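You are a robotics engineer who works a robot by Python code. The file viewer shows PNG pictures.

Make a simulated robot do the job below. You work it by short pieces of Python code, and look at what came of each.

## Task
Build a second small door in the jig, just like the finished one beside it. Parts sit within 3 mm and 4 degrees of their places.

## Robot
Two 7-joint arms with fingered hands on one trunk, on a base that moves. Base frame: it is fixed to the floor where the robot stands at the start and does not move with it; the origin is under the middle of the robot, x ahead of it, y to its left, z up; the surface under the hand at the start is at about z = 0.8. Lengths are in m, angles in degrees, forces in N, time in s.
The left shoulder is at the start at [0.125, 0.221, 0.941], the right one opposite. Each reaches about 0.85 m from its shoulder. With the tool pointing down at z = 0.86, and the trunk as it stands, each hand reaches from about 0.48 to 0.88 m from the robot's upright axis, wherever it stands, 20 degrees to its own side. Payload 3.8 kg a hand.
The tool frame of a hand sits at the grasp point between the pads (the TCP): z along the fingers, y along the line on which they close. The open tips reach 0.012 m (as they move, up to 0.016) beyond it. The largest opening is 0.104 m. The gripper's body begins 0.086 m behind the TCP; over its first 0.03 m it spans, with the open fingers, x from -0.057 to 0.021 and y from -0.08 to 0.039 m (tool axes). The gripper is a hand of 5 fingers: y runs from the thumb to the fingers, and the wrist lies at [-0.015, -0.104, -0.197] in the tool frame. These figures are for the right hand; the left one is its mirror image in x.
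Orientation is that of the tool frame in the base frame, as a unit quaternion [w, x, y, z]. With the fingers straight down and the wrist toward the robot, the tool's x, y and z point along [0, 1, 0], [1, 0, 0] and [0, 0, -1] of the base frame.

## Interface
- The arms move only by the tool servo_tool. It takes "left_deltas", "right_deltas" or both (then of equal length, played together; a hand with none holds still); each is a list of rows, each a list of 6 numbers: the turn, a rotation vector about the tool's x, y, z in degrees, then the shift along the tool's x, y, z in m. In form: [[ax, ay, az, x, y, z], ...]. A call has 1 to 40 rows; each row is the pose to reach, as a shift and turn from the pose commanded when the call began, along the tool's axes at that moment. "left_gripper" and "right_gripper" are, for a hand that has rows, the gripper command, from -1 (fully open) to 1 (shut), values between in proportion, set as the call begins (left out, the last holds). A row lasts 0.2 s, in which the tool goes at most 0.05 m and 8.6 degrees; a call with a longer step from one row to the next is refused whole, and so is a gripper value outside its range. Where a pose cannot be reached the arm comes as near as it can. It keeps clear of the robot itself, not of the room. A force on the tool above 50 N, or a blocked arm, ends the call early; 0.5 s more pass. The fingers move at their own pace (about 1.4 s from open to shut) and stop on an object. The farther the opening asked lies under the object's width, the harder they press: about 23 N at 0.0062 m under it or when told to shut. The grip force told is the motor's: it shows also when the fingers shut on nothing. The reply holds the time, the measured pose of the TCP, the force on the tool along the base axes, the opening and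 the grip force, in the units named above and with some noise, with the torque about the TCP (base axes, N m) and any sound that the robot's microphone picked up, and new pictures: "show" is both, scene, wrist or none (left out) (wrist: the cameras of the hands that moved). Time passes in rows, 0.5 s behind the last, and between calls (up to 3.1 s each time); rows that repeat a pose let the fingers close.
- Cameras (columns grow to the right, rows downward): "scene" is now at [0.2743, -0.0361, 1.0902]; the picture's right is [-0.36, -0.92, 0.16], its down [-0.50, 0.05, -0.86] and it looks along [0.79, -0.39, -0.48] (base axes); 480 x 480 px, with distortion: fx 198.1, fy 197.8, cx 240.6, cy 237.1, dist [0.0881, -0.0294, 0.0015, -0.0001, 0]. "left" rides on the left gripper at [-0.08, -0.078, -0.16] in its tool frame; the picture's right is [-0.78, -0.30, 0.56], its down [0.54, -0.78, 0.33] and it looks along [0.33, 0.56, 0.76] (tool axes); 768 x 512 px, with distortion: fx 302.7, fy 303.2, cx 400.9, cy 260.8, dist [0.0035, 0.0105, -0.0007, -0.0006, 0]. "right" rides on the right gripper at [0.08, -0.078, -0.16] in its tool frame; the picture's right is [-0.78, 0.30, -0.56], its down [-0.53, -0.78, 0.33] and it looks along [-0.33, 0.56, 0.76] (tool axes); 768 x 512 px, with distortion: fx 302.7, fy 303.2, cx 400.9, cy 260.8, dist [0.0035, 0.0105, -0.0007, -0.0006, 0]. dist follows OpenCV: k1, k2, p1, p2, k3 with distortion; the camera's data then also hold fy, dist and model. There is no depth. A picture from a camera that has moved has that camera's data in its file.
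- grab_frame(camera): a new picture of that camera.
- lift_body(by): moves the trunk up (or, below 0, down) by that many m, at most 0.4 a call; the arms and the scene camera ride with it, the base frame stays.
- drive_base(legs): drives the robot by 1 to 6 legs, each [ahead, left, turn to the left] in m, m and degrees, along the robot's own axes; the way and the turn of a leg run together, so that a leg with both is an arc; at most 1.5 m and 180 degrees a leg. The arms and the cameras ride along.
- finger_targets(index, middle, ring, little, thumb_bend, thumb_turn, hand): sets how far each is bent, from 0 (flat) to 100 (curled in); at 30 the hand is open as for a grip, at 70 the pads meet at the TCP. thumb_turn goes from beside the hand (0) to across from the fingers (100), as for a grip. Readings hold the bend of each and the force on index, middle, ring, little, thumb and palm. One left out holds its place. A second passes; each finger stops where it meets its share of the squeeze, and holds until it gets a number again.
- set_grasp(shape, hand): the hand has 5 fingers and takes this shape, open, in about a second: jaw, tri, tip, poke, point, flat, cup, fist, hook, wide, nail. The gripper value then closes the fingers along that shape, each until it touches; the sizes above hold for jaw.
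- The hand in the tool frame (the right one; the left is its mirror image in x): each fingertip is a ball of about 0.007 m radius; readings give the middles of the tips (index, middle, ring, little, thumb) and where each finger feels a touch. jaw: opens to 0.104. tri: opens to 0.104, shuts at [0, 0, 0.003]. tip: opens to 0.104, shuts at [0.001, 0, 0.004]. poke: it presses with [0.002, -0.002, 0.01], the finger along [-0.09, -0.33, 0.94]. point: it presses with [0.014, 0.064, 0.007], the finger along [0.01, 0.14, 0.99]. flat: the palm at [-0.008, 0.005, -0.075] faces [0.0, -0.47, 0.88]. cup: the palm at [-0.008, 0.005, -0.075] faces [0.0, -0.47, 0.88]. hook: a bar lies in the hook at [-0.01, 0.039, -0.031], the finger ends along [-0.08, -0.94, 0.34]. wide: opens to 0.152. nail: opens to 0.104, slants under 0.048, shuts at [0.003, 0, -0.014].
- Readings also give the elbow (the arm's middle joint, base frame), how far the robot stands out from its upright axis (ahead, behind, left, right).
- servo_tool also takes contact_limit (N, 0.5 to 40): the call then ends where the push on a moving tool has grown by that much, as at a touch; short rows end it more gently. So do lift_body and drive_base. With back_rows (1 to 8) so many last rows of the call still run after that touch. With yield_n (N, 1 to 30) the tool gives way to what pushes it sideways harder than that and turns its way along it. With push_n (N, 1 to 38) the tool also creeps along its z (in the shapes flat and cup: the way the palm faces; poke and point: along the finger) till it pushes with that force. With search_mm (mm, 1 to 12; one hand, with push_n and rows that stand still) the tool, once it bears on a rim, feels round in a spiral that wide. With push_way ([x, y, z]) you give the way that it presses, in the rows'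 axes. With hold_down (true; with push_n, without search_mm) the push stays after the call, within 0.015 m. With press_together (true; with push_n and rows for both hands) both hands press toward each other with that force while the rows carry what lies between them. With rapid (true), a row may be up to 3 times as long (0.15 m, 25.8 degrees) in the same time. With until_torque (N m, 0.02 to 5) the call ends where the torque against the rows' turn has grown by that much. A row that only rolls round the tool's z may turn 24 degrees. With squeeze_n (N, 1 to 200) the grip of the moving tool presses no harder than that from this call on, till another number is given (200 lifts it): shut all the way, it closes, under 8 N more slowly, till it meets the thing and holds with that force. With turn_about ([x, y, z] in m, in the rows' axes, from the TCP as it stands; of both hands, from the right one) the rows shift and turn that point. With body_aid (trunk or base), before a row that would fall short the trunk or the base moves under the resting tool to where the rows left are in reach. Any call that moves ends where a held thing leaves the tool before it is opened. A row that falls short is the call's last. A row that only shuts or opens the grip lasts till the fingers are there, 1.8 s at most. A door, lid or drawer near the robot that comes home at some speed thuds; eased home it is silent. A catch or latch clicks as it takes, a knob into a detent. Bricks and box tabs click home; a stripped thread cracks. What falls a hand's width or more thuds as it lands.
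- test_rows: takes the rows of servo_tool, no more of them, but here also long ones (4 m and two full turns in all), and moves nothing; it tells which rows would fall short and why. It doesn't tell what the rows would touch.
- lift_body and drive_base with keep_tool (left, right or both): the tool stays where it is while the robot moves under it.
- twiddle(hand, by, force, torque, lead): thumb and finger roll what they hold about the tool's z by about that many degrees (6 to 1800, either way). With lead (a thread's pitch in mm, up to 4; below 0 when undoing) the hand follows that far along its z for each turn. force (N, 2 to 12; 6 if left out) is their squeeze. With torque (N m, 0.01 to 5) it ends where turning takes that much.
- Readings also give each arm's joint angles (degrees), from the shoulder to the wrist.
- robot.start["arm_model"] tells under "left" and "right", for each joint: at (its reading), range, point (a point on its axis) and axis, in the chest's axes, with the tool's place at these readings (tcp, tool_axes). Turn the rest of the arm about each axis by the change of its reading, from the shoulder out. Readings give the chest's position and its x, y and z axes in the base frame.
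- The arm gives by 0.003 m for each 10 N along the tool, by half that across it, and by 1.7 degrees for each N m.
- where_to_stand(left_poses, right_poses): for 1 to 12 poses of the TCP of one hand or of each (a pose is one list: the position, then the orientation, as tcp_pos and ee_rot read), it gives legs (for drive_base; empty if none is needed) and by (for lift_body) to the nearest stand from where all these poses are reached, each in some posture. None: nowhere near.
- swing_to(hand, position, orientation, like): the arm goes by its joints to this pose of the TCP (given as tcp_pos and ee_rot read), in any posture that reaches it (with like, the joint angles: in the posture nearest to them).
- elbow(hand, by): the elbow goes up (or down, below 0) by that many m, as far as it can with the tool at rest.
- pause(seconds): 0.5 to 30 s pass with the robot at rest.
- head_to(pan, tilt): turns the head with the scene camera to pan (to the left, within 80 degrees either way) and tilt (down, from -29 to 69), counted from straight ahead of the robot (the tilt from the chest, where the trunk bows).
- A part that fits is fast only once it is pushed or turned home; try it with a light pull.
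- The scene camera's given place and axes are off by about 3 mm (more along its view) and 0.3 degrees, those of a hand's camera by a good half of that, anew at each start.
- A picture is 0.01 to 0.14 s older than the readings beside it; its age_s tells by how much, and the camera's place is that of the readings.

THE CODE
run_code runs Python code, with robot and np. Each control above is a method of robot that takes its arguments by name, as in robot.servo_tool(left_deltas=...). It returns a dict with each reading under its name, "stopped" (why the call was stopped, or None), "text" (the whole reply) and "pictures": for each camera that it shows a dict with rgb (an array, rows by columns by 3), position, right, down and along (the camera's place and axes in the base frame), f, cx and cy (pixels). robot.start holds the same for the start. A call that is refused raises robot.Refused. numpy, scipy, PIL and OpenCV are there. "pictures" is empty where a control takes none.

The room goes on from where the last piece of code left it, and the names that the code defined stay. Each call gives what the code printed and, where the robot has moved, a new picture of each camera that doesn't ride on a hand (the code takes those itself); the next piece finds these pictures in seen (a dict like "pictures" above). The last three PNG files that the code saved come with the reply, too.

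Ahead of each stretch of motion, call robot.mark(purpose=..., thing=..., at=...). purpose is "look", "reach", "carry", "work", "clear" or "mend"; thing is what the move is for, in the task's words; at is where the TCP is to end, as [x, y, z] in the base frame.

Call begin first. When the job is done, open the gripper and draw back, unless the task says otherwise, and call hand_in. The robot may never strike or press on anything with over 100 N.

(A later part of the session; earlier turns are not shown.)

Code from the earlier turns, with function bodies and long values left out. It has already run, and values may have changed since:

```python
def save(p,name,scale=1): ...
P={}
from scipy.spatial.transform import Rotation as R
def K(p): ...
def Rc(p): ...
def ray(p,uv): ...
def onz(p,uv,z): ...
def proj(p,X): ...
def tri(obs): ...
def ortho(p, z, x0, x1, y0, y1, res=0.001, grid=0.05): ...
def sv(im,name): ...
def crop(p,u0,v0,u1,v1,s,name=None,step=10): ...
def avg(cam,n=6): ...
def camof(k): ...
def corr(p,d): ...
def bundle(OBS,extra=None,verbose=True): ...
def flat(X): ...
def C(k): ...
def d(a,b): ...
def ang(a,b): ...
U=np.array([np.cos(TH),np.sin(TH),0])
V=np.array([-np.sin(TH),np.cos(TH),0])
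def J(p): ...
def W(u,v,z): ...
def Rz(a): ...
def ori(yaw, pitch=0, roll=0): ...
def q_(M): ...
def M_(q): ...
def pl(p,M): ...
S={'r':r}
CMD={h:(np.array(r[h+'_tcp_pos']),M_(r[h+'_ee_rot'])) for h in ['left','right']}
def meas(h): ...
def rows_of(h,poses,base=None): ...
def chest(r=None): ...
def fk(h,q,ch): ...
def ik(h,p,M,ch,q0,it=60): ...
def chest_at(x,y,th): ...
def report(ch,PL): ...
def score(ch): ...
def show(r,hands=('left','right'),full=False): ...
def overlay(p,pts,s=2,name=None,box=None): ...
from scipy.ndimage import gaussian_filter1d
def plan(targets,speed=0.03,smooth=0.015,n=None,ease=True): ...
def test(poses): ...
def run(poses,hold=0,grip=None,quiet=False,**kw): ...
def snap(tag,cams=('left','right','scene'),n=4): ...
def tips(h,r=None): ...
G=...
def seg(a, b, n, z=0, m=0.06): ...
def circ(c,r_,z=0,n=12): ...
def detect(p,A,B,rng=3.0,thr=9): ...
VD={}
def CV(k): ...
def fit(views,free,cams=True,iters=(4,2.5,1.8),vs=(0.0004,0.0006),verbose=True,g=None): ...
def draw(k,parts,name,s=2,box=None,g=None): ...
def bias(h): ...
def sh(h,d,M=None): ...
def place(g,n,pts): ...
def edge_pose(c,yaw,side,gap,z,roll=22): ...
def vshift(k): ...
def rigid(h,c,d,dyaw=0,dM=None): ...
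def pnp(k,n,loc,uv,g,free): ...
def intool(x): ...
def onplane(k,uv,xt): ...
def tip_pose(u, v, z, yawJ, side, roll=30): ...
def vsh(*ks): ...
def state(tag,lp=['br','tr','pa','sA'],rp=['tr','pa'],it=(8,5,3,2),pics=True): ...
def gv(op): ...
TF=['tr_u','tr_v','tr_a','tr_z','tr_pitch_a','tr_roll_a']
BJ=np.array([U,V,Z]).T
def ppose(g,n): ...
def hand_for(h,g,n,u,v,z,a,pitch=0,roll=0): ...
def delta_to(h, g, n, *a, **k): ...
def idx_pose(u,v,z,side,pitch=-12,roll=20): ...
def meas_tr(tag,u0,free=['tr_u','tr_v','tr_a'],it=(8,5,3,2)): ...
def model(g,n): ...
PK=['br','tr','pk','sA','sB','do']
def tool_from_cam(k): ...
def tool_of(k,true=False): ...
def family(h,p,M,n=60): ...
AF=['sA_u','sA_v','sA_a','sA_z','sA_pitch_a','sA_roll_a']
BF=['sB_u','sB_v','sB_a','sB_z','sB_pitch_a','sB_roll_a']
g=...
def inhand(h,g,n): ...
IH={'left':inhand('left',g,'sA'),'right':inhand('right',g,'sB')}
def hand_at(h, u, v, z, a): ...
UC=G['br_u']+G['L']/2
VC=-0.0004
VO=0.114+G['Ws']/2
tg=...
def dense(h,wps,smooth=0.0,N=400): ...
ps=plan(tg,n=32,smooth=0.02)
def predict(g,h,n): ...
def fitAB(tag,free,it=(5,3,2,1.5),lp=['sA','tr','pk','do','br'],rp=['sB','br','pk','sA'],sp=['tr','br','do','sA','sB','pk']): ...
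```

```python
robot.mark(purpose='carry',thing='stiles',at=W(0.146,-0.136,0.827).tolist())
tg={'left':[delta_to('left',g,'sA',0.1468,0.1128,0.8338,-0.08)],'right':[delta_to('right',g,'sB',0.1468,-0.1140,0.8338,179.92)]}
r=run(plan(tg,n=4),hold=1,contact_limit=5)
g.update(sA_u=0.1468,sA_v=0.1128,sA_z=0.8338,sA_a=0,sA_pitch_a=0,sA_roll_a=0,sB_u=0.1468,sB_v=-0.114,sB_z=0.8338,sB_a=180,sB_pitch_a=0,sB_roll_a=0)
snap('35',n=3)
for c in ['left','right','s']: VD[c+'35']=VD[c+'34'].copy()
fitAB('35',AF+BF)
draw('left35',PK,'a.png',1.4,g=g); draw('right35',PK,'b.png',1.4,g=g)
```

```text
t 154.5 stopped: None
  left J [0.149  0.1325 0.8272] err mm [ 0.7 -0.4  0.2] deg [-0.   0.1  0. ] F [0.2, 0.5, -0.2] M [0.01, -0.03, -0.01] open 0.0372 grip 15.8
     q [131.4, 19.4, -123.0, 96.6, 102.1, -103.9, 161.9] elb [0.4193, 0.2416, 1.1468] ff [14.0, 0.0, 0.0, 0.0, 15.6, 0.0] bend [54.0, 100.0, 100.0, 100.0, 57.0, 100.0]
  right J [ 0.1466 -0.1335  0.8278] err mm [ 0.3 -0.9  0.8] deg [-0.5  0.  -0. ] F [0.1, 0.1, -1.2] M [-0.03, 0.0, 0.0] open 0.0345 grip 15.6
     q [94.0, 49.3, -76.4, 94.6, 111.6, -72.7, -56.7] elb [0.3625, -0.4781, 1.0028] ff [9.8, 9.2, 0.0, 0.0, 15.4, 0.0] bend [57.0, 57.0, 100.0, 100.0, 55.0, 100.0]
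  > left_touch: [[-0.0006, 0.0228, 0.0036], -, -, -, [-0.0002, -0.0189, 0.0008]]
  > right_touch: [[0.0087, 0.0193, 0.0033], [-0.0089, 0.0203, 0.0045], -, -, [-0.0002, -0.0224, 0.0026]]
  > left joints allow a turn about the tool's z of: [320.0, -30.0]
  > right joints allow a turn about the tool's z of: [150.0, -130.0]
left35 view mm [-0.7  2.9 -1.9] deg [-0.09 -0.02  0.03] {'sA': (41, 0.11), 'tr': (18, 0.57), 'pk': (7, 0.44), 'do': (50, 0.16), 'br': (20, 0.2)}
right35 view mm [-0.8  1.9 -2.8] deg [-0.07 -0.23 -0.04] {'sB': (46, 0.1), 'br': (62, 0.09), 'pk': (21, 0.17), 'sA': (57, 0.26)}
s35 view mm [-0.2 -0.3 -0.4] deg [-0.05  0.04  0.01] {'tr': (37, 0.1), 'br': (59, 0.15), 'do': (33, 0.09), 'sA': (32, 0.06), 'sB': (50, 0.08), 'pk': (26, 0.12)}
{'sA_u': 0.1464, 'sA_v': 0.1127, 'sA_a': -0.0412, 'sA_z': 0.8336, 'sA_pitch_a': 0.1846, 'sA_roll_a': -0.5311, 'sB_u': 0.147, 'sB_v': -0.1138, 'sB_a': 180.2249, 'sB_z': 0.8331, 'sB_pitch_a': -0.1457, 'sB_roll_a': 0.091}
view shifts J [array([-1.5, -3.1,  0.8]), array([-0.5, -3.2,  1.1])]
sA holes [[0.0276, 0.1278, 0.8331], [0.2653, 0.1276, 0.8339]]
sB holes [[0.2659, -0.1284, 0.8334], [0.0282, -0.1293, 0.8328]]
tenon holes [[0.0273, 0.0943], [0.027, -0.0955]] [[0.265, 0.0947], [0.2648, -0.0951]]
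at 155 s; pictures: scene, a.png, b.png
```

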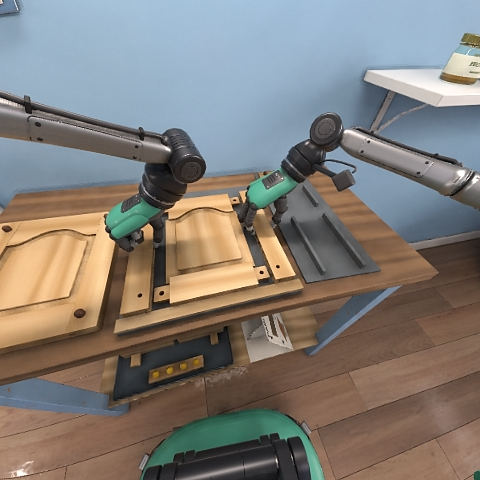

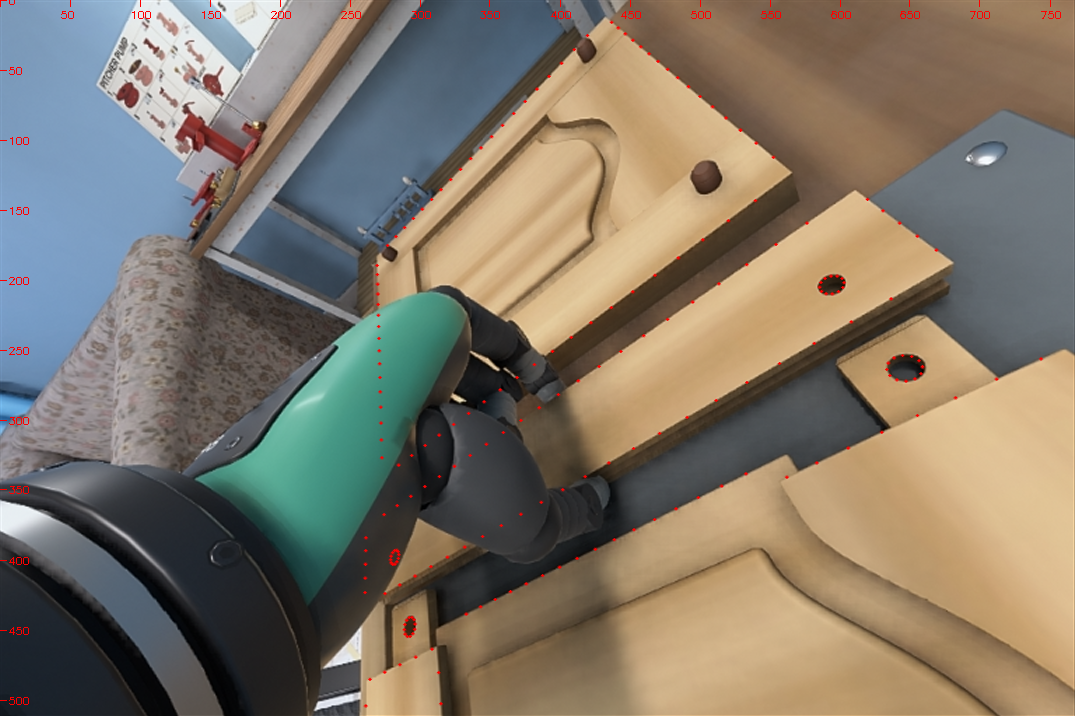

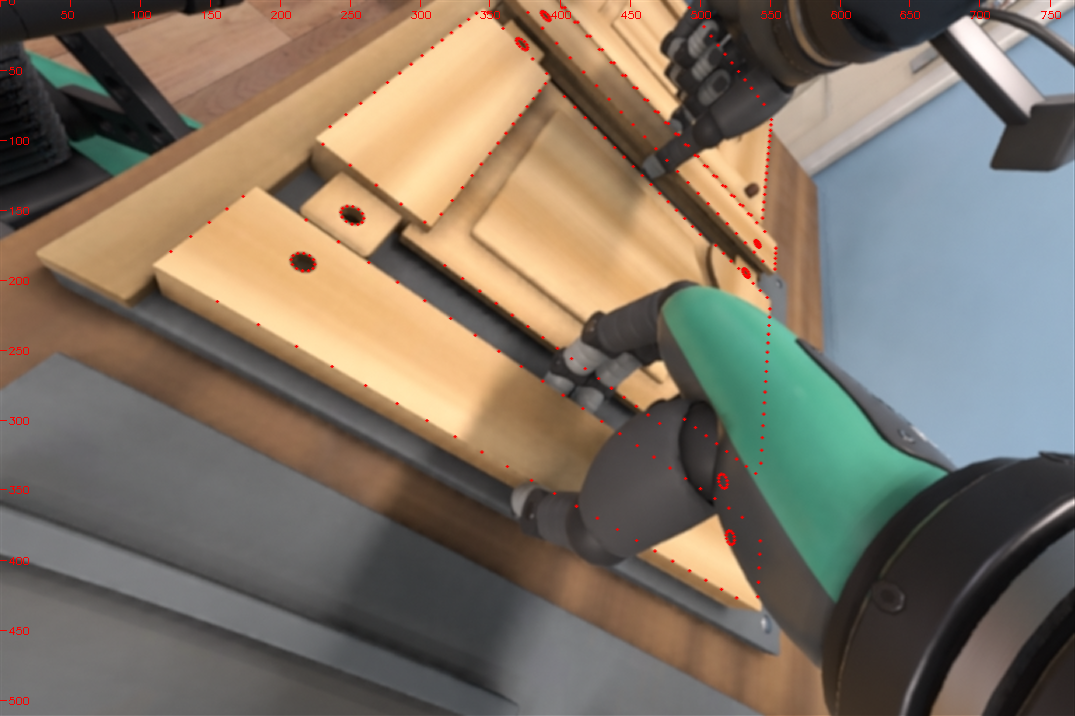

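```python
r=run(plan({'left':[sh('left',-0.0002*U+[0,0,-0.0026])],'right':[sh('right',-0.001*U+[0,0,-0.0022])]},n=3),hold=1)
robot.mark(purpose='clear',thing='stiles',at=(CMD['right'][0]+[0,0,0.04]).tolist())
r=run({h:[CMD[h]] for h in CMD},hold=1,grip={'left':gv(0.051),'right':gv(0.052)})
r=run(plan({h:[sh(h,[0,0,0.036])] for h in CMD},n=4))
g.update(sA_z=0.832,sA_pitch_a=0,sA_roll_a=0,sB_z=0.832,sB_pitch_a=0,sB_roll_a=0)
snap('36',n=3)
for c in ['left','right','s']: VD[c+'36']=VD[c+'35']*0.5
AB=['sA_u','sA_v','sA_a','sB_u','sB_v','sB_a']
fitAB('36',AB+['tr_u','tr_v','tr_a','pa_v','pa_a'],it=(6,4,2,1.5))
draw('left36',PK,'a.png',1.4,g=g); draw('right36',PK,'b.png',1.4,g=g)
```

```text
t 155.4 stopped: None
  left J [0.1483 0.1326 0.8257] err mm [ 0.2 -0.2  1.3] deg [0.2 0.1 0. ] F [-0.4, 0.7, -1.8] M [-0.02, 0.02, 0.04] open 0.0372 grip 16.3
     q [131.2, 19.4, -123.1, 96.7, 102.0, -103.7, 162.0] elb [0.4178, 0.2414, 1.1429] ff [13.9, 0.0, 0.0, 0.1, 15.6, 0.0] bend [54.0, 100.0, 100.0, 100.0, 57.0, 100.0]
  right J [ 0.1446 -0.1345  0.8256] err mm [-0.7 -1.9  0.8] deg [-0.5  0.  -0. ] F [-0.5, 0.0, -2.1] M [-0.01, 0.01, -0.02] open 0.0345 grip 15.7
     q [93.8, 49.6, -76.4, 94.8, 111.6, -72.6, -56.7] elb [0.3622, -0.4772, 1.0] ff [9.8, 9.2, 0.1, 0.0, 15.4, 0.0] bend [57.0, 57.0, 100.0, 100.0, 55.0, 100.0]
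  > left_touch: [[0.0001, 0.0224, 0.0034], -, -, -, [0.0001, -0.0188, 0.0013]]
  > right_touch: [[0.0088, 0.0197, 0.0028], [-0.0092, 0.0203, 0.0048], -, -, [-0.0002, -0.0218, 0.0025]]
  > left joints allow a turn about the tool's z of: [320.0, -30.0]
  > right joints allow a turn about the tool's z of: [150.0, -130.0]
t 157.7 stopped: None
  left J [0.1479 0.1323 0.8262] err mm [-0.1 -0.5  1.8] deg [ 0.  -0.1  0. ] F [0.5, 0.0, 1.8] M [-0.1, -0.06, 0.01] open 0.0526 grip 0.2
     q [131.2, 19.5, -123.0, 96.8, 101.9, -103.6, 162.1] elb [0.4178, 0.2414, 1.1429] ff [0.1, 0.0, 0.0, 0.0, 2.8, 0.0] bend [50.0, 93.0, 95.0, 97.0, 51.0, 100.0]
  right J [ 0.1446 -0.1347  0.8252] err mm [-0.7 -2.1  0.4] deg [-0.5  0.  -0. ] F [0.2, 1.1, 0.7] M [0.01, 0.01, 0.01] open 0.0512 grip 0.1
     q [93.7, 49.5, -76.4, 94.6, 111.5, -72.5, -56.8] elb [0.3629, -0.4793, 1.0027] ff [0.0, 0.0, 0.0, 0.0, 0.0, 0.1] bend [50.0, 50.0, 95.0, 96.0, 50.0, 100.0]
  > left_mean force: [-0.1, 0.41, 0.54]
  > left_touch: [-, -, -, -, [-0.0041, -0.0389, 0.0123]]
  > right_mean force: [-0.06, -0.08, -0.12]
  > left joints allow a turn about the tool's z of: [320.0, -30.0]
  > right joints allow a turn about the tool's z of: [150.0, -130.0]
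t 159.5 stopped: None
  left J [0.1468 0.1325 0.8611] err mm [-1.3 -0.3  0.7] deg [0.1 0.  0. ] F [-0.3, -0.3, 0.4] M [-0.01, 0.0, -0.03] open 0.0519 grip 0.0
     q [134.9, 19.5, -122.7, 96.6, 104.8, -105.5, 160.0] elb [0.4107, 0.2441, 1.165] ff [0.0, 0.0, 0.0, 0.0, 0.0, 0.0] bend [50.0, 93.0, 95.0, 97.0, 51.0, 100.0]
  right J [ 0.1456 -0.133   0.8613] err mm [ 0.3 -0.4  0.5] deg [-0.5  0.  -0. ] F [0.0, 0.3, -0.3] M [0.01, 0.03, 0.04] open 0.0512 grip 0.1
     q [95.9, 49.1, -74.5, 94.5, 112.8, -75.7, -54.8] elb [0.3677, -0.4764, 1.015] ff [0.0, 0.0, 0.0, 0.0, 0.1, 0.0] bend [50.0, 50.0, 95.0, 96.0, 50.0, 100.0]
  > left joints allow a turn about the tool's z of: [320.0, -30.0]
  > right joints allow a turn about the tool's z of: [150.0, -130.0]
left36 view mm [-2.4  2.8 -1.1] deg [0.02 0.04 0.11] {'sA': (59, 0.22), 'tr': (20, 0.34), 'pk': (9, 0.11), 'do': (50, 0.07), 'br': (20, 0.22)}
right36 view mm [-0.5  1.6 -0.8] deg [-0.01 -0.01  0.09] {'sB': (56, 0.08), 'br': (61, 0.16), 'pk': (29, 0.2), 'sA': (73, 0.15)}
s36 view mm [-0.4 -0.1 -0.6] deg [0.   0.09 0.01] {'tr': (51, 0.11), 'br': (59, 0.14), 'do': (33, 0.09), 'sA': (41, 0.08), 'sB': (51, 0.07), 'pk': (29, 0.09)}
{'sA_u': 0.1456, 'sA_v': 0.1122, 'sA_a': -0.1372, 'sB_u': 0.1464, 'sB_v': -0.1148, 'sB_a': 180.1044, 'tr_u': 0.2912, 'tr_v': -0.0008, 'tr_a': -0.1437, 'pa_v': -0.0001, 'pa_a': -0.4545}
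view shifts J [array([-3. , -2.1,  1.2]), array([ 0.2, -1.8, -0.2])]
sA holes [[0.0268, 0.1275, 0.832], [0.2645, 0.127, 0.832]]
sB holes [[0.2652, -0.1297, 0.832], [0.0276, -0.1301, 0.832]]
tenon holes [[0.0273, 0.0943], [0.027, -0.0955]] [[0.2655, 0.0942], [0.265, -0.0956]]
at 160 s; pictures: scene, a.png, b.png
```

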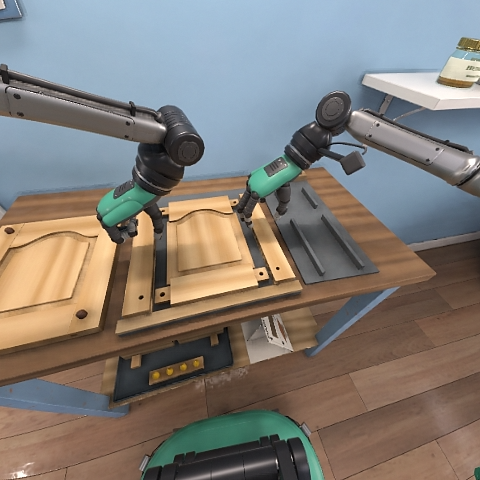

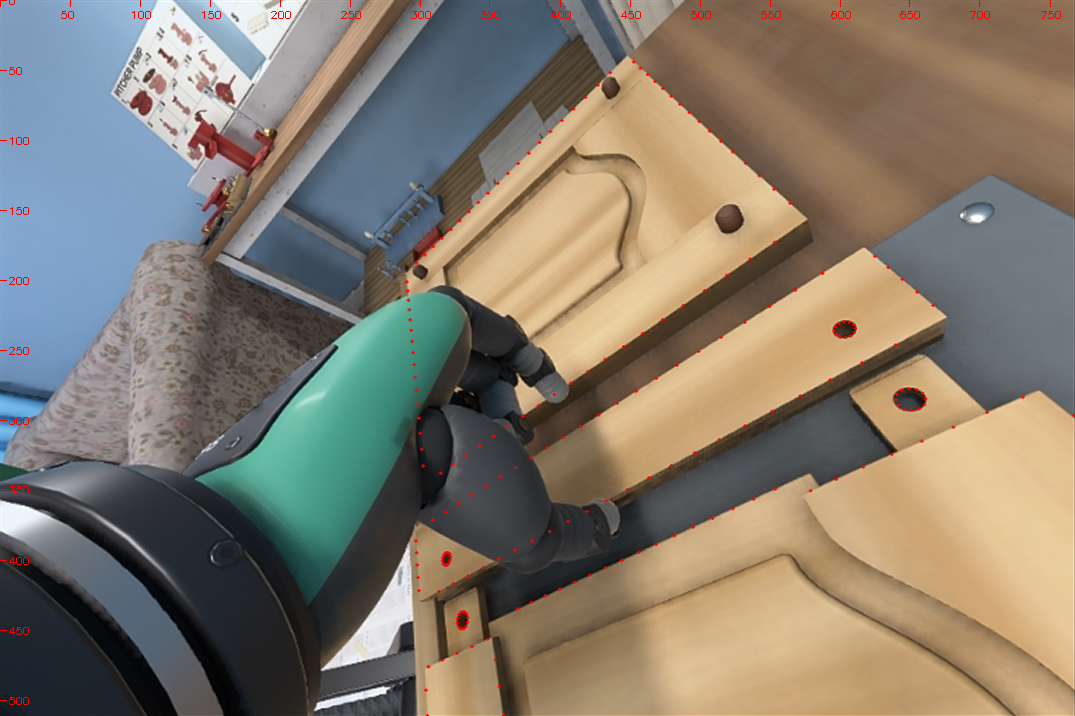

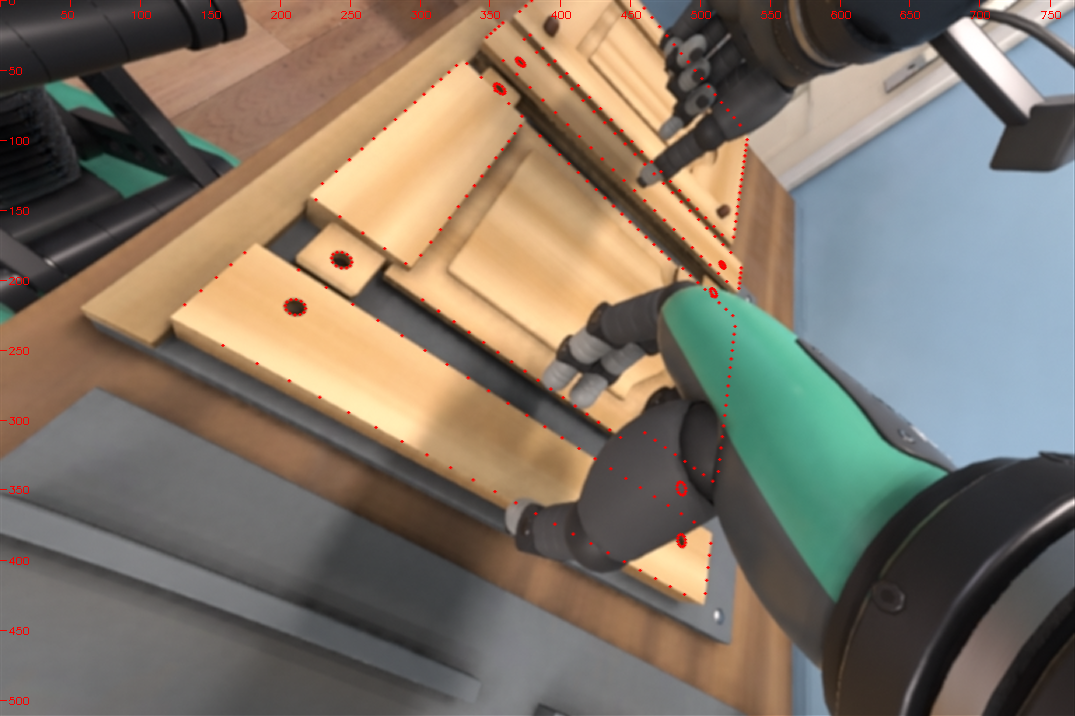

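```python
for k in AF+BF+TF+['pa_v','pa_a']: G[k]=g[k]
robot.mark(purpose='reach',thing='stiles',at=tip_pose(0.146,-0.17,0.8225,0,-1,18)[0].tolist())
r=robot.set_grasp(shape='tip',hand='right'); S['r']=r
tg={'left':[tip_pose(0.146,0.155,0.868,45,1,8),tip_pose(0.146,0.168,0.862,6,1,17),tip_pose(0.146,0.168,0.845,0,1,18),tip_pose(0.146,0.168,0.8225,0,1,18)],
    'right':[tip_pose(0.146,-0.158,0.868,45,-1,8),tip_pose(0.146,-0.171,0.862,6,-1,17),tip_pose(0.146,-0.171,0.845,0,-1,18),tip_pose(0.146,-0.171,0.8222,0,-1,18)]}
ps=plan(tg,speed=0.036,smooth=0.008); test(ps)
r=run(ps,grip={'left':-1})
for h in CMD: print(h,J(tips(h)[[0,4]]))
snap('37',n=2)
fitAB('37',AB+['tr_u','tr_v','tr_a','pa_v','pa_a'],it=(5,3,1.5),lp=['sA','tr','pk','br','sB'],rp=['sB','br','pk','tr','sA'])
draw('left37',PK,'a.png',1.4,g=g); draw('right37',PK,'b.png',1.4,g=g)
```

```text
test: every row is in reach
left fingertips at the last pose, as now bent (base frame): [[0.597, 0.132, 0.821], [0.557, 0.152, 0.867], [0.552, 0.169, 0.871], [0.55, 0.181, 0.873], [0.53, 0.124, 0.822]]
right fingertips at the last pose, as now bent (base frame): [[0.659, -0.202, 0.823], [0.6, -0.233, 0.865], [0.599, -0.251, 0.869], [0.599, -0.264, 0.872], [0.543, -0.216, 0.824]]
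t 164.9 stopped: None
  left J [0.1456 0.1679 0.8269] err mm [-1.4 -0.8  2.5] deg [0.1 0.1 0.1] F [0.1, -0.2, 0.4] M [0.01, 0.01, -0.01] open 0.0985 grip 0.0
     q [135.5, 75.9, -125.2, 134.8, 57.4, -52.4, 83.1] elb [0.2485, 0.4446, 1.066] ff [0.0, 0.0, 0.0, 0.0, 0.0, 0.1] bend [30.0, 93.0, 95.0, 97.0, 33.0, 97.0]
  right J [ 0.1471 -0.1723  0.8259] err mm [ 0.1 -0.7  1.8] deg [ 0.   0.1 -0. ] F [0.4, -0.5, -0.6] M [0.0, -0.03, 0.02] open 0.0966 grip 0.1
     q [97.3, 70.2, -84.5, 122.7, 66.6, -52.6, 58.7] elb [0.2806, -0.5371, 1.0166] ff [0.0, 0.0, 0.0, 0.0, 0.0, 0.0] bend [31.0, 93.0, 95.0, 96.0, 30.0, 97.0]
  > left joints allow a turn about the tool's z of: [30.0, -130.0]
  > right joints allow a turn about the tool's z of: [130.0, -200.0]
left [[0.2052 0.1677 0.8251]
 [0.0855 0.1675 0.8248]]
right [[ 0.2042 -0.1708  0.8243]
 [ 0.0873 -0.1709  0.8234]]
left37 view mm [-0.6 -0.4 -0. ] deg [-0.08 -0.04  0.02] {'sA': (56, 0.17), 'tr': (55, 0.07), 'pk': (18, 0.2), 'br': (7, 0.14), 'sB': (18, 0.23)}
right37 view mm [0.2 0.3 0.8] deg [ 0.02 -0.04 -0.01] {'sB': (56, 0.08), 'br': (7, 0.15), 'pk': (20, 0.09), 'tr': (53, 0.15), 'sA': (9, 0.14)}
s37 view mm [ 0.  -0.2 -0.3] deg [-0.01  0.02  0.01] {'tr': (56, 0.09), 'br': (56, 0.11), 'do': (18, 0.09), 'sA': (78, 0.12), 'sB': (78, 0.07), 'pk': (32, 0.11)}
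{'sA_u': 0.1459, 'sA_v': 0.1125, 'sA_a': -0.09, 'sB_u': 0.1466, 'sB_v': -0.1148, 'sB_a': 180.2219, 'tr_u': 0.2912, 'tr_v': -0.0003, 'tr_a': -0.0952, 'pa_v': -0.0002, 'pa_a': -0.2686}
view shifts J [array([0.5, 0.3, 0.4]), array([ 0.3, -0.4, -0.8])]
sA holes [[0.0271, 0.1277, 0.832], [0.2647, 0.1273, 0.832]]
sB holes [[0.2654, -0.1294, 0.832], [0.0278, -0.1303, 0.832]]
tenon holes [[0.0273, 0.0943], [0.027, -0.0955]] [[0.2653, 0.0946], [0.265, -0.0952]]
at 165 s; pictures: scene, a.png, b.png
```

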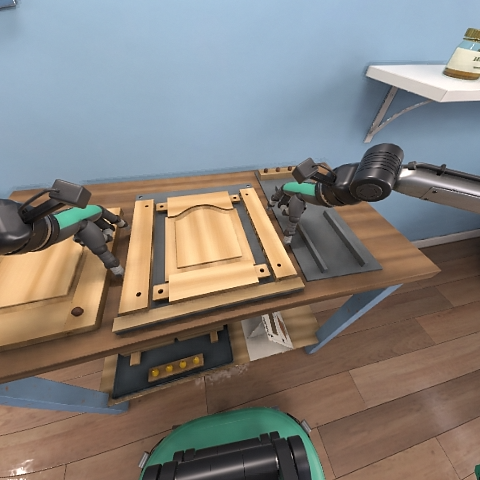

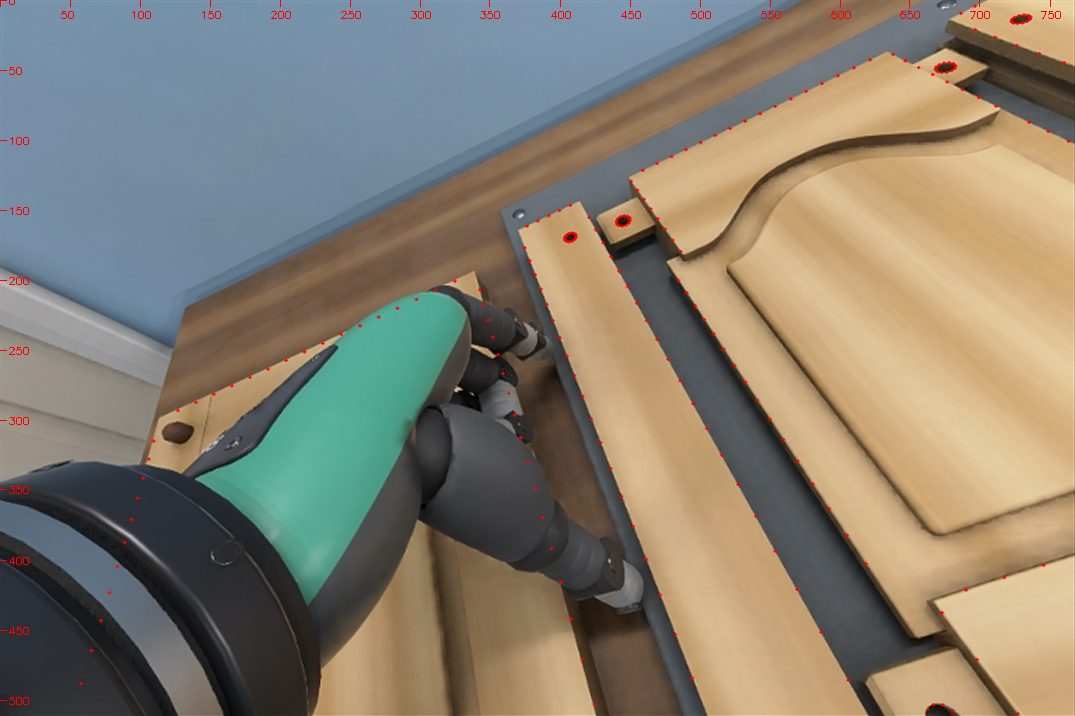

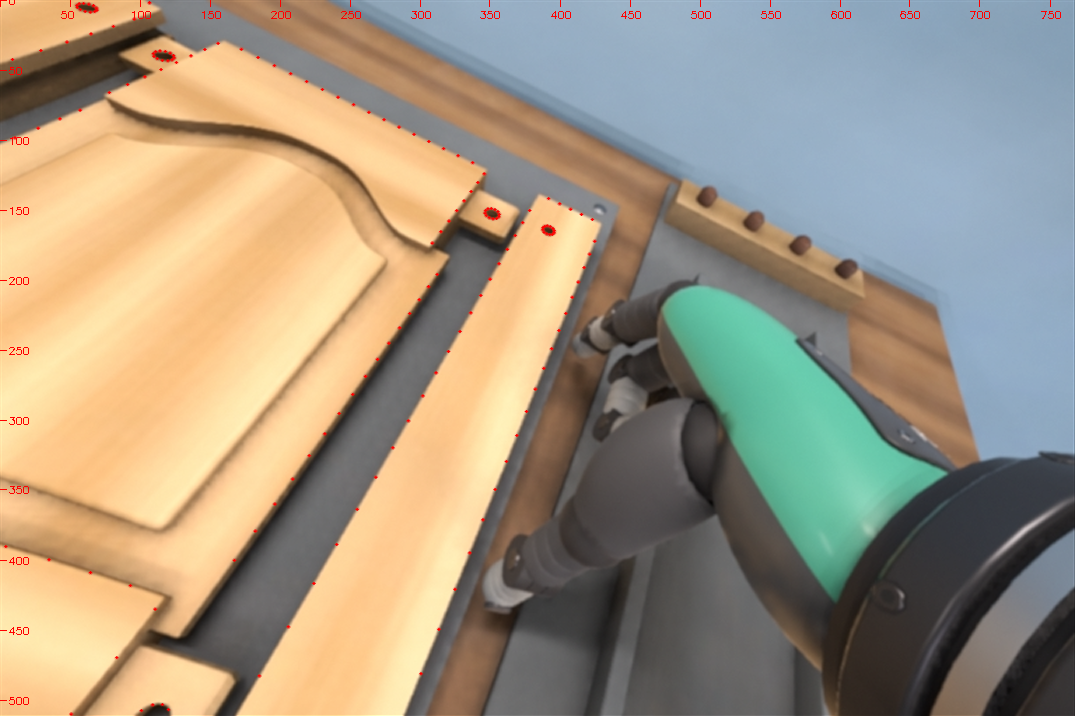

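```python
robot.mark(purpose='work',thing='stiles',at=tip_pose(0.146,-0.129,0.8225,0,-1,18)[0].tolist())
r=run(plan({'left':[sh('left',-0.0253*V+[0,0,-0.001])],'right':[sh('right',0.0274*V+[0,0,-0.0005])]},n=8),contact_limit=6)
for h in CMD: print(h,J(tips(h)[[0,4]]))
g.update(sA_v=0.094,sB_v=-0.095)
_model3=model
def model(g,n):
    if n in('tr0','br0'):  # the rails once their tenons are hidden: long edges and shoulders only
        A,B=_model3(g,n[:2]); return A[:-24],B[:-24]
    if n in('tre','bre'):  # only the long straight edges
        w=g['Wd']/2; H=g['Hb']
        E=[seg((0,-w),(0,w),16)] if n=='tre' else [seg((H,-w),(H,w),14),seg((0,w),(0,-w),14)]
        p=np.concatenate([e[0] for e in E]); d=np.concatenate([e[1] for e in E]); return place(g,n[:2],p),place(g,n[:2],p+0.0005*d)
    return _model3(g,n)
snap('38',n=2)
fitAB('38',AB+['tr_u','tr_v','tr_a'],it=(6,3,1.5),lp=['sA','tr0','br0','sB'],rp=['sB','br0','tr0','sA'],sp=['tr0','br0','do','sA','sB'])
PL_=['br0','tr0','sA','sB','do']
draw('left38',PL_,'a.png',1.4,g=g); draw('right38',PL_,'b.png',1.4,g=g)
```

```text
t 167.1 stopped: None
  left J [0.1445 0.1442 0.8244] err mm [-2.5  0.9  1. ] deg [0.1 0.1 0.1] F [0.7, 0.6, 0.5] M [0.0, -0.02, -0.01] open 0.0986 grip 0.1
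     q [133.3, 70.6, -122.4, 134.6, 55.9, -54.0, 89.0] elb [0.2731, 0.4375, 1.0707] ff [0.2, 0.0, 0.0, 0.1, 0.3, 0.0] bend [30.0, 93.0, 95.0, 97.0, 30.0, 97.0]
  right J [ 0.1468 -0.1452  0.8252] err mm [-0.2 -1.   1.6] deg [ 0.   0.1 -0. ] F [-0.1, 0.1, -0.1] M [-0.02, 0.01, 0.02] open 0.0966 grip 0.1
     q [97.4, 66.2, -83.8, 123.7, 63.5, -55.3, 63.8] elb [0.3005, -0.53, 1.0102] ff [0.2, 0.1, 0.0, 0.1, 0.2, 0.0] bend [31.0, 93.0, 95.0, 96.0, 30.0, 97.0]
  > left_touch: [-, -, -, -, [-0.0069, -0.0598, 0.0036]]
  > left joints allow a turn about the tool's z of: [40.0, -110.0]
  > right joints allow a turn about the tool's z of: [130.0, -210.0]
left [[0.2041 0.1441 0.8226]
 [0.0844 0.144  0.824 ]]
right [[ 0.2063 -0.1437  0.8234]
 [ 0.087  -0.1438  0.8227]]
left38 view mm [ 0.5  0.  -1.1] deg [-0.02  0.06  0.01] {'sA': (56, 0.18), 'tr0': (32, 0.04), 'br0': (7, 0.07), 'sB': (29, 0.22)}
right38 view mm [1.3 0.6 0.5] deg [-0.05 -0.02  0.04] {'sB': (56, 0.07), 'br0': (8, 0.04), 'tr0': (32, 0.08), 'sA': (33, 0.1)}
s38 view mm [ 0.3 -0.  -0.1] deg [ 0.02 -0.03  0.  ] {'tr0': (32, 0.1), 'br0': (35, 0.11), 'do': (17, 0.11), 'sA': (78, 0.13), 'sB': (78, 0.08)}
{'sA_u': 0.146, 'sA_v': 0.0929, 'sA_a': 0.2038, 'sB_u': 0.1465, 'sB_v': -0.0964, 'sB_a': 180.0687, 'tr_u': 0.2911, 'tr_v': -0.0003, 'tr_a': -0.0346}
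view shifts J [array([-0.8, -0.5,  0.8]), array([ 0.2, -1.4, -0.3])]
sA holes [[0.0271, 0.1076, 0.832], [0.2648, 0.1084, 0.832]]
sB holes [[0.2653, -0.1113, 0.832], [0.0276, -0.1116, 0.832]]
tenon holes [[0.0273, 0.0943], [0.027, -0.0955]] [[0.2651, 0.0946], [0.265, -0.0952]]
at 167 s; pictures: scene, a.png, b.png
```

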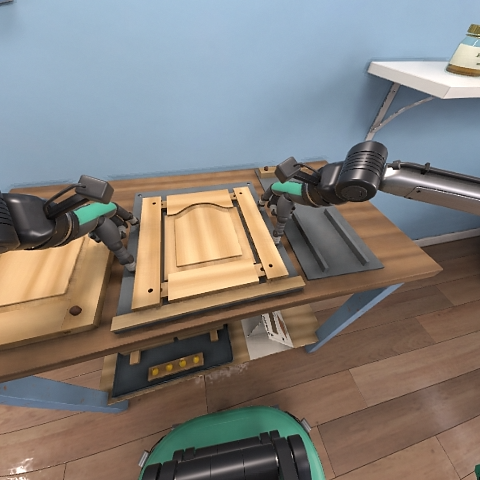

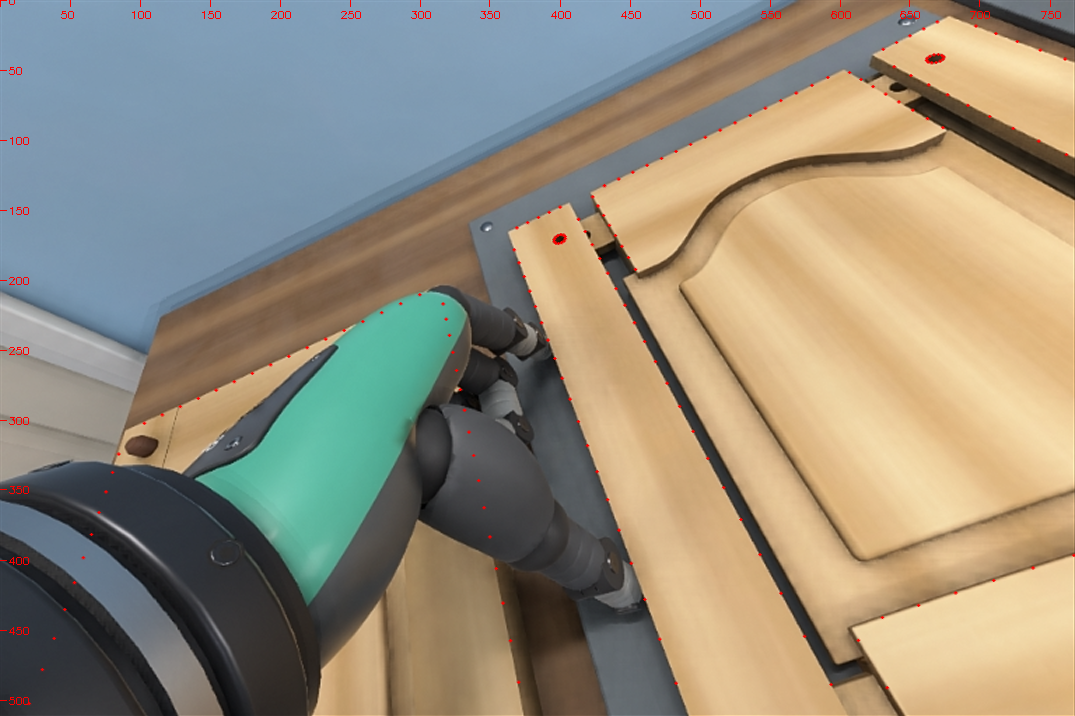

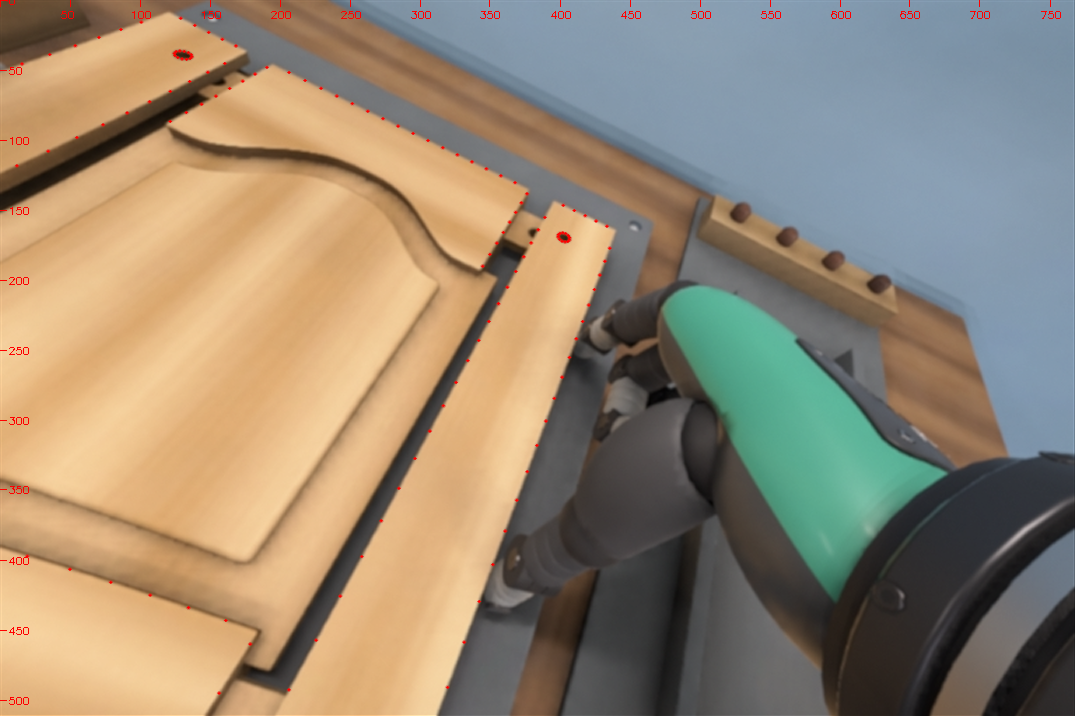

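```python
ps=plan({'left':[sh('left',-0.0136*V)],'right':[sh('right',0.0161*V)]},n=6)
for h,s in(('left',1),('right',-1)):
    p,M=ps[h][-1]; ps[h]+=[(p-s*V*0.0012*k,M) for k in(1,2,3)]
r=run(ps,contact_limit=12)
for h in CMD: print(h,J(tips(h)[[0,4]]))
g.update(sA_v=0.0795,sB_v=-0.0803)
_model4=model
def model(g,n):
    if n in('sAo','sBo'):  # a stile that is home: the outer edge, the ends, the holes and the inner edge beside the panel
        l=G['L']/2;s=g['Ws']; k=1 if n=='sAo' else -1
        a,b=sorted([k*(-l+0.055),k*(l-0.08)])
        E=[seg((a,0),(b,0),12),seg((l,0),(l,s),5,m=0.15),seg((l,s),(-l,s),22),seg((-l,s),(-l,0),5,m=0.15)]+[circ((q*(l-g['hu']),g['hv']),g['rh']) for q in (1,-1)]
        p=np.concatenate([e[0] for e in E]); d=np.concatenate([e[1] for e in E]); return place(g,n[:2],p),place(g,n[:2],p+0.0005*d)
    return _model4(g,n)
snap('39',n=3)
fitAB('39',AB+['tr_u','tr_a'],it=(5,3,1.5),lp=['sAo','tre','bre','sBo'],rp=['sBo','bre','tre','sAo'],sp=['tre','bre','do','sAo','sBo'])
save(P['left39'],'a.png',1.5); save(P['right39'],'b.png',1.5); crop(P['s39'],100,160,330,340,5,'c.png')
```

```text
t 171.6 stopped: None
  left J [0.1453 0.1271 0.8237] err mm [-1.7  1.   0.3] deg [0.2 0.2 0.1] F [0.1, 3.7, 0.9] M [0.01, 0.02, -0.04] open 0.091 grip 0.0
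     q [131.6, 66.6, -121.3, 133.8, 54.6, -54.5, 92.8] elb [0.2918, 0.4335, 1.0755] ff [1.7, 0.0, 0.0, 0.1, 2.3, 0.1] bend [31.0, 93.0, 95.0, 97.0, 35.0, 99.0]
  right J [ 0.1465 -0.1278  0.8241] err mm [-0.5 -3.2  0.5] deg [-0.1  0.   0.1] F [0.3, -3.6, 0.2] M [-0.03, -0.03, 0.0] open 0.0908 grip 0.1
     q [97.5, 63.3, -84.7, 123.9, 60.9, -56.5, 67.4] elb [0.3144, -0.521, 1.0126] ff [1.6, 0.0, 0.0, 0.1, 1.8, 0.1] bend [31.0, 93.0, 95.0, 96.0, 34.0, 98.0]
  > left_touch: [[-0.0034, 0.0581, 0.0032], -, -, -, [-0.004, -0.0597, 0.0027]]
  > right_touch: [[0.0056, 0.0591, 0.0025], -, -, -, [0.0047, -0.0605, 0.0027]]
  > left joints allow a turn about the tool's z of: [40.0, -130.0]
  > right joints allow a turn about the tool's z of: [120.0, -210.0]
left [[0.2042 0.1279 0.8215]
 [0.0855 0.1288 0.8224]]
right [[ 0.206  -0.1262  0.8223]
 [ 0.0864 -0.1287  0.8232]]
left39 view mm [-0.7 -0.3 -0.8] deg [-0.    0.03  0.13] {'sAo': (46, 0.2), 'tre': (16, 0.03), 'bre': (7, 0.02), 'sBo': (29, 0.21)}
right39 view mm [ 0.5  0.5 -0.9] deg [-0.03 -0.09 -0.07] {'sBo': (47, 0.11), 'bre': (8, 0.1), 'tre': (16, 0.04), 'sAo': (32, 0.12)}
s39 view mm [ 0.1 -0.4 -0.4] deg [-0.02  0.04  0.  ] {'tre': (16, 0.08), 'bre': (28, 0.09), 'do': (19, 0.06), 'sAo': (68, 0.14), 'sBo': (68, 0.13)}
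{'sA_u': 0.1462, 'sA_v': 0.0792, 'sA_a': -0.0218, 'sB_u': 0.1464, 'sB_v': -0.0807, 'sB_a': 180.0728, 'tr_u': 0.2912, 'tr_a': 0.0998}
view shifts J [array([0. , 0.4, 1. ]), array([-0.7, -0.5,  0.6])]
sA holes [[0.0274, 0.0943, 0.832], [0.2651, 0.0942, 0.832]]
sB holes [[0.2653, -0.0956, 0.832], [0.0276, -0.0959, 0.832]]
tenon holes [[0.0273, 0.0943], [0.027, -0.0955]] [[0.265, 0.0946], [0.2653, -0.0953]]
at 172 s; pictures: scene, a.png, b.png, c.png
```

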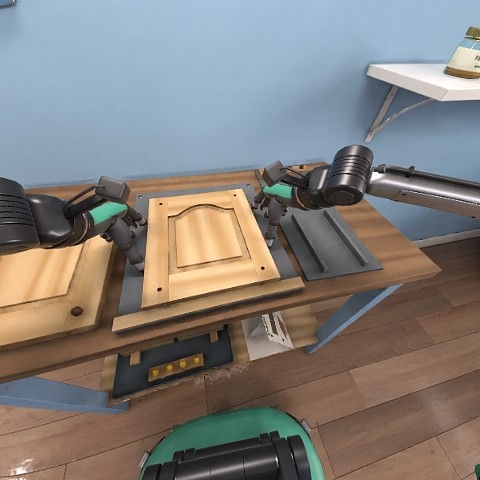

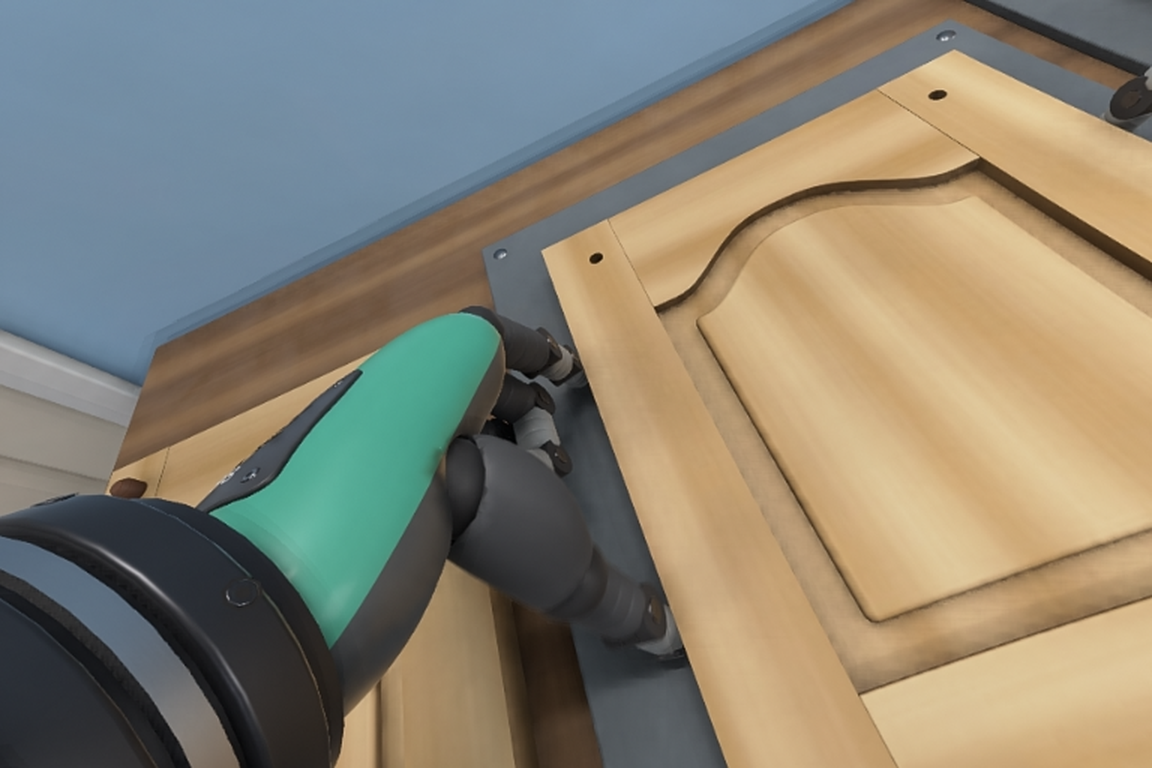

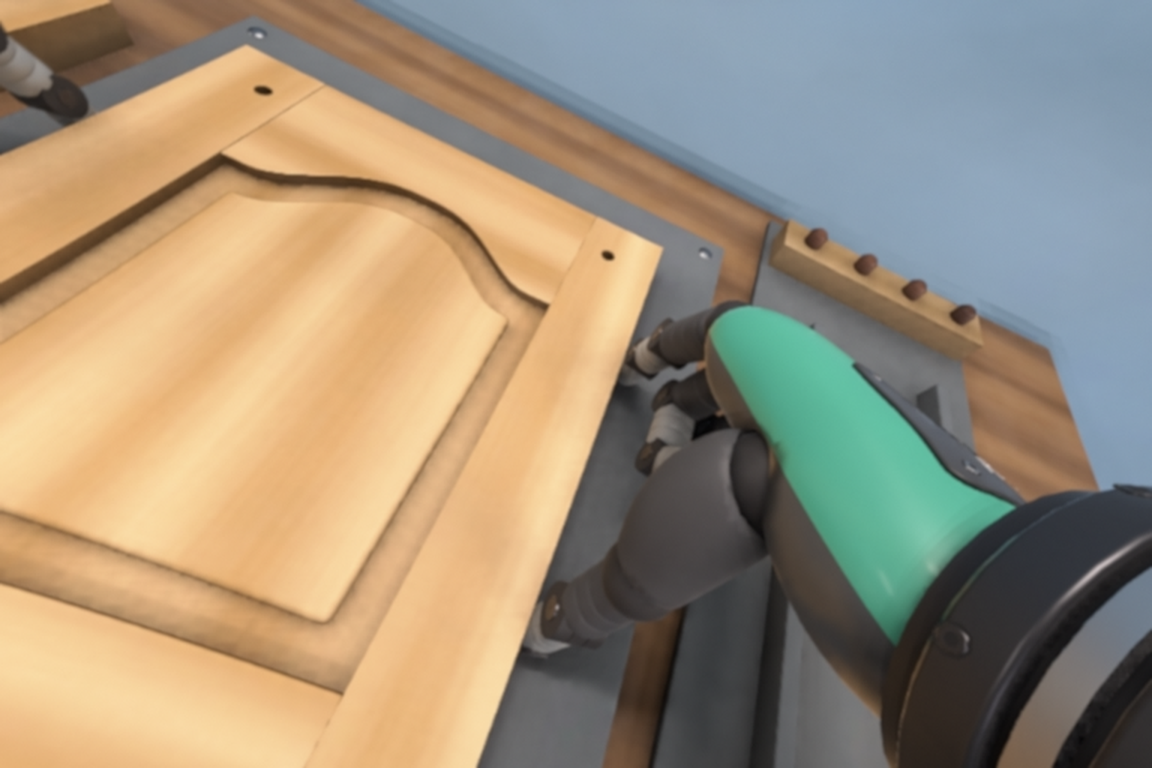

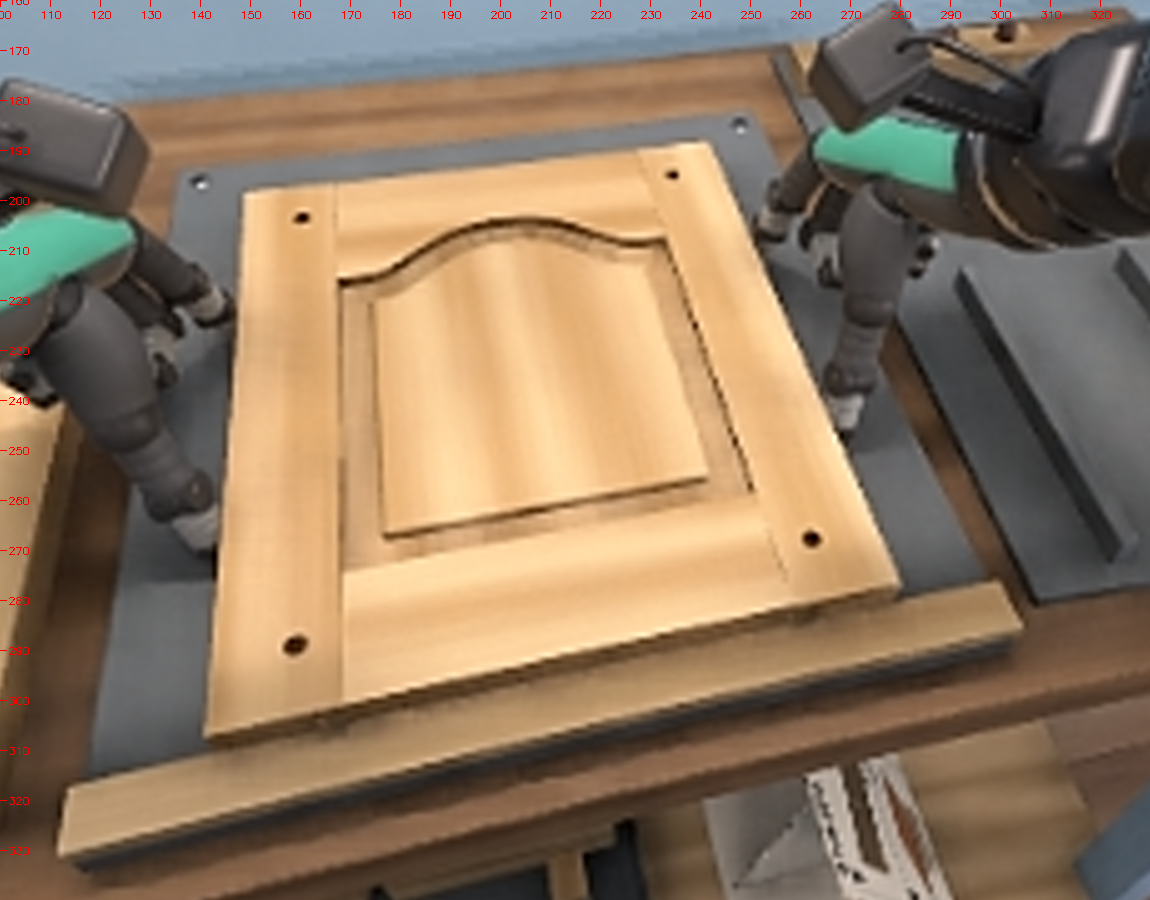

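```python
for k in AB+['tr_u','tr_a']: G[k]=g[k]
a=crop(P['left4'],335,10,495,125,7); sv(a,'a.png')
a=crop(P['left35'],470,95,550,160,9); b=crop(P['right25'],345,140,425,205,9); sv(np.concatenate([a,b]),'b.png')
crop(P['right29'],570,210,768,340,6,'c.png')
```

```text
at 172 s; pictures: a.png, b.png, c.png
```

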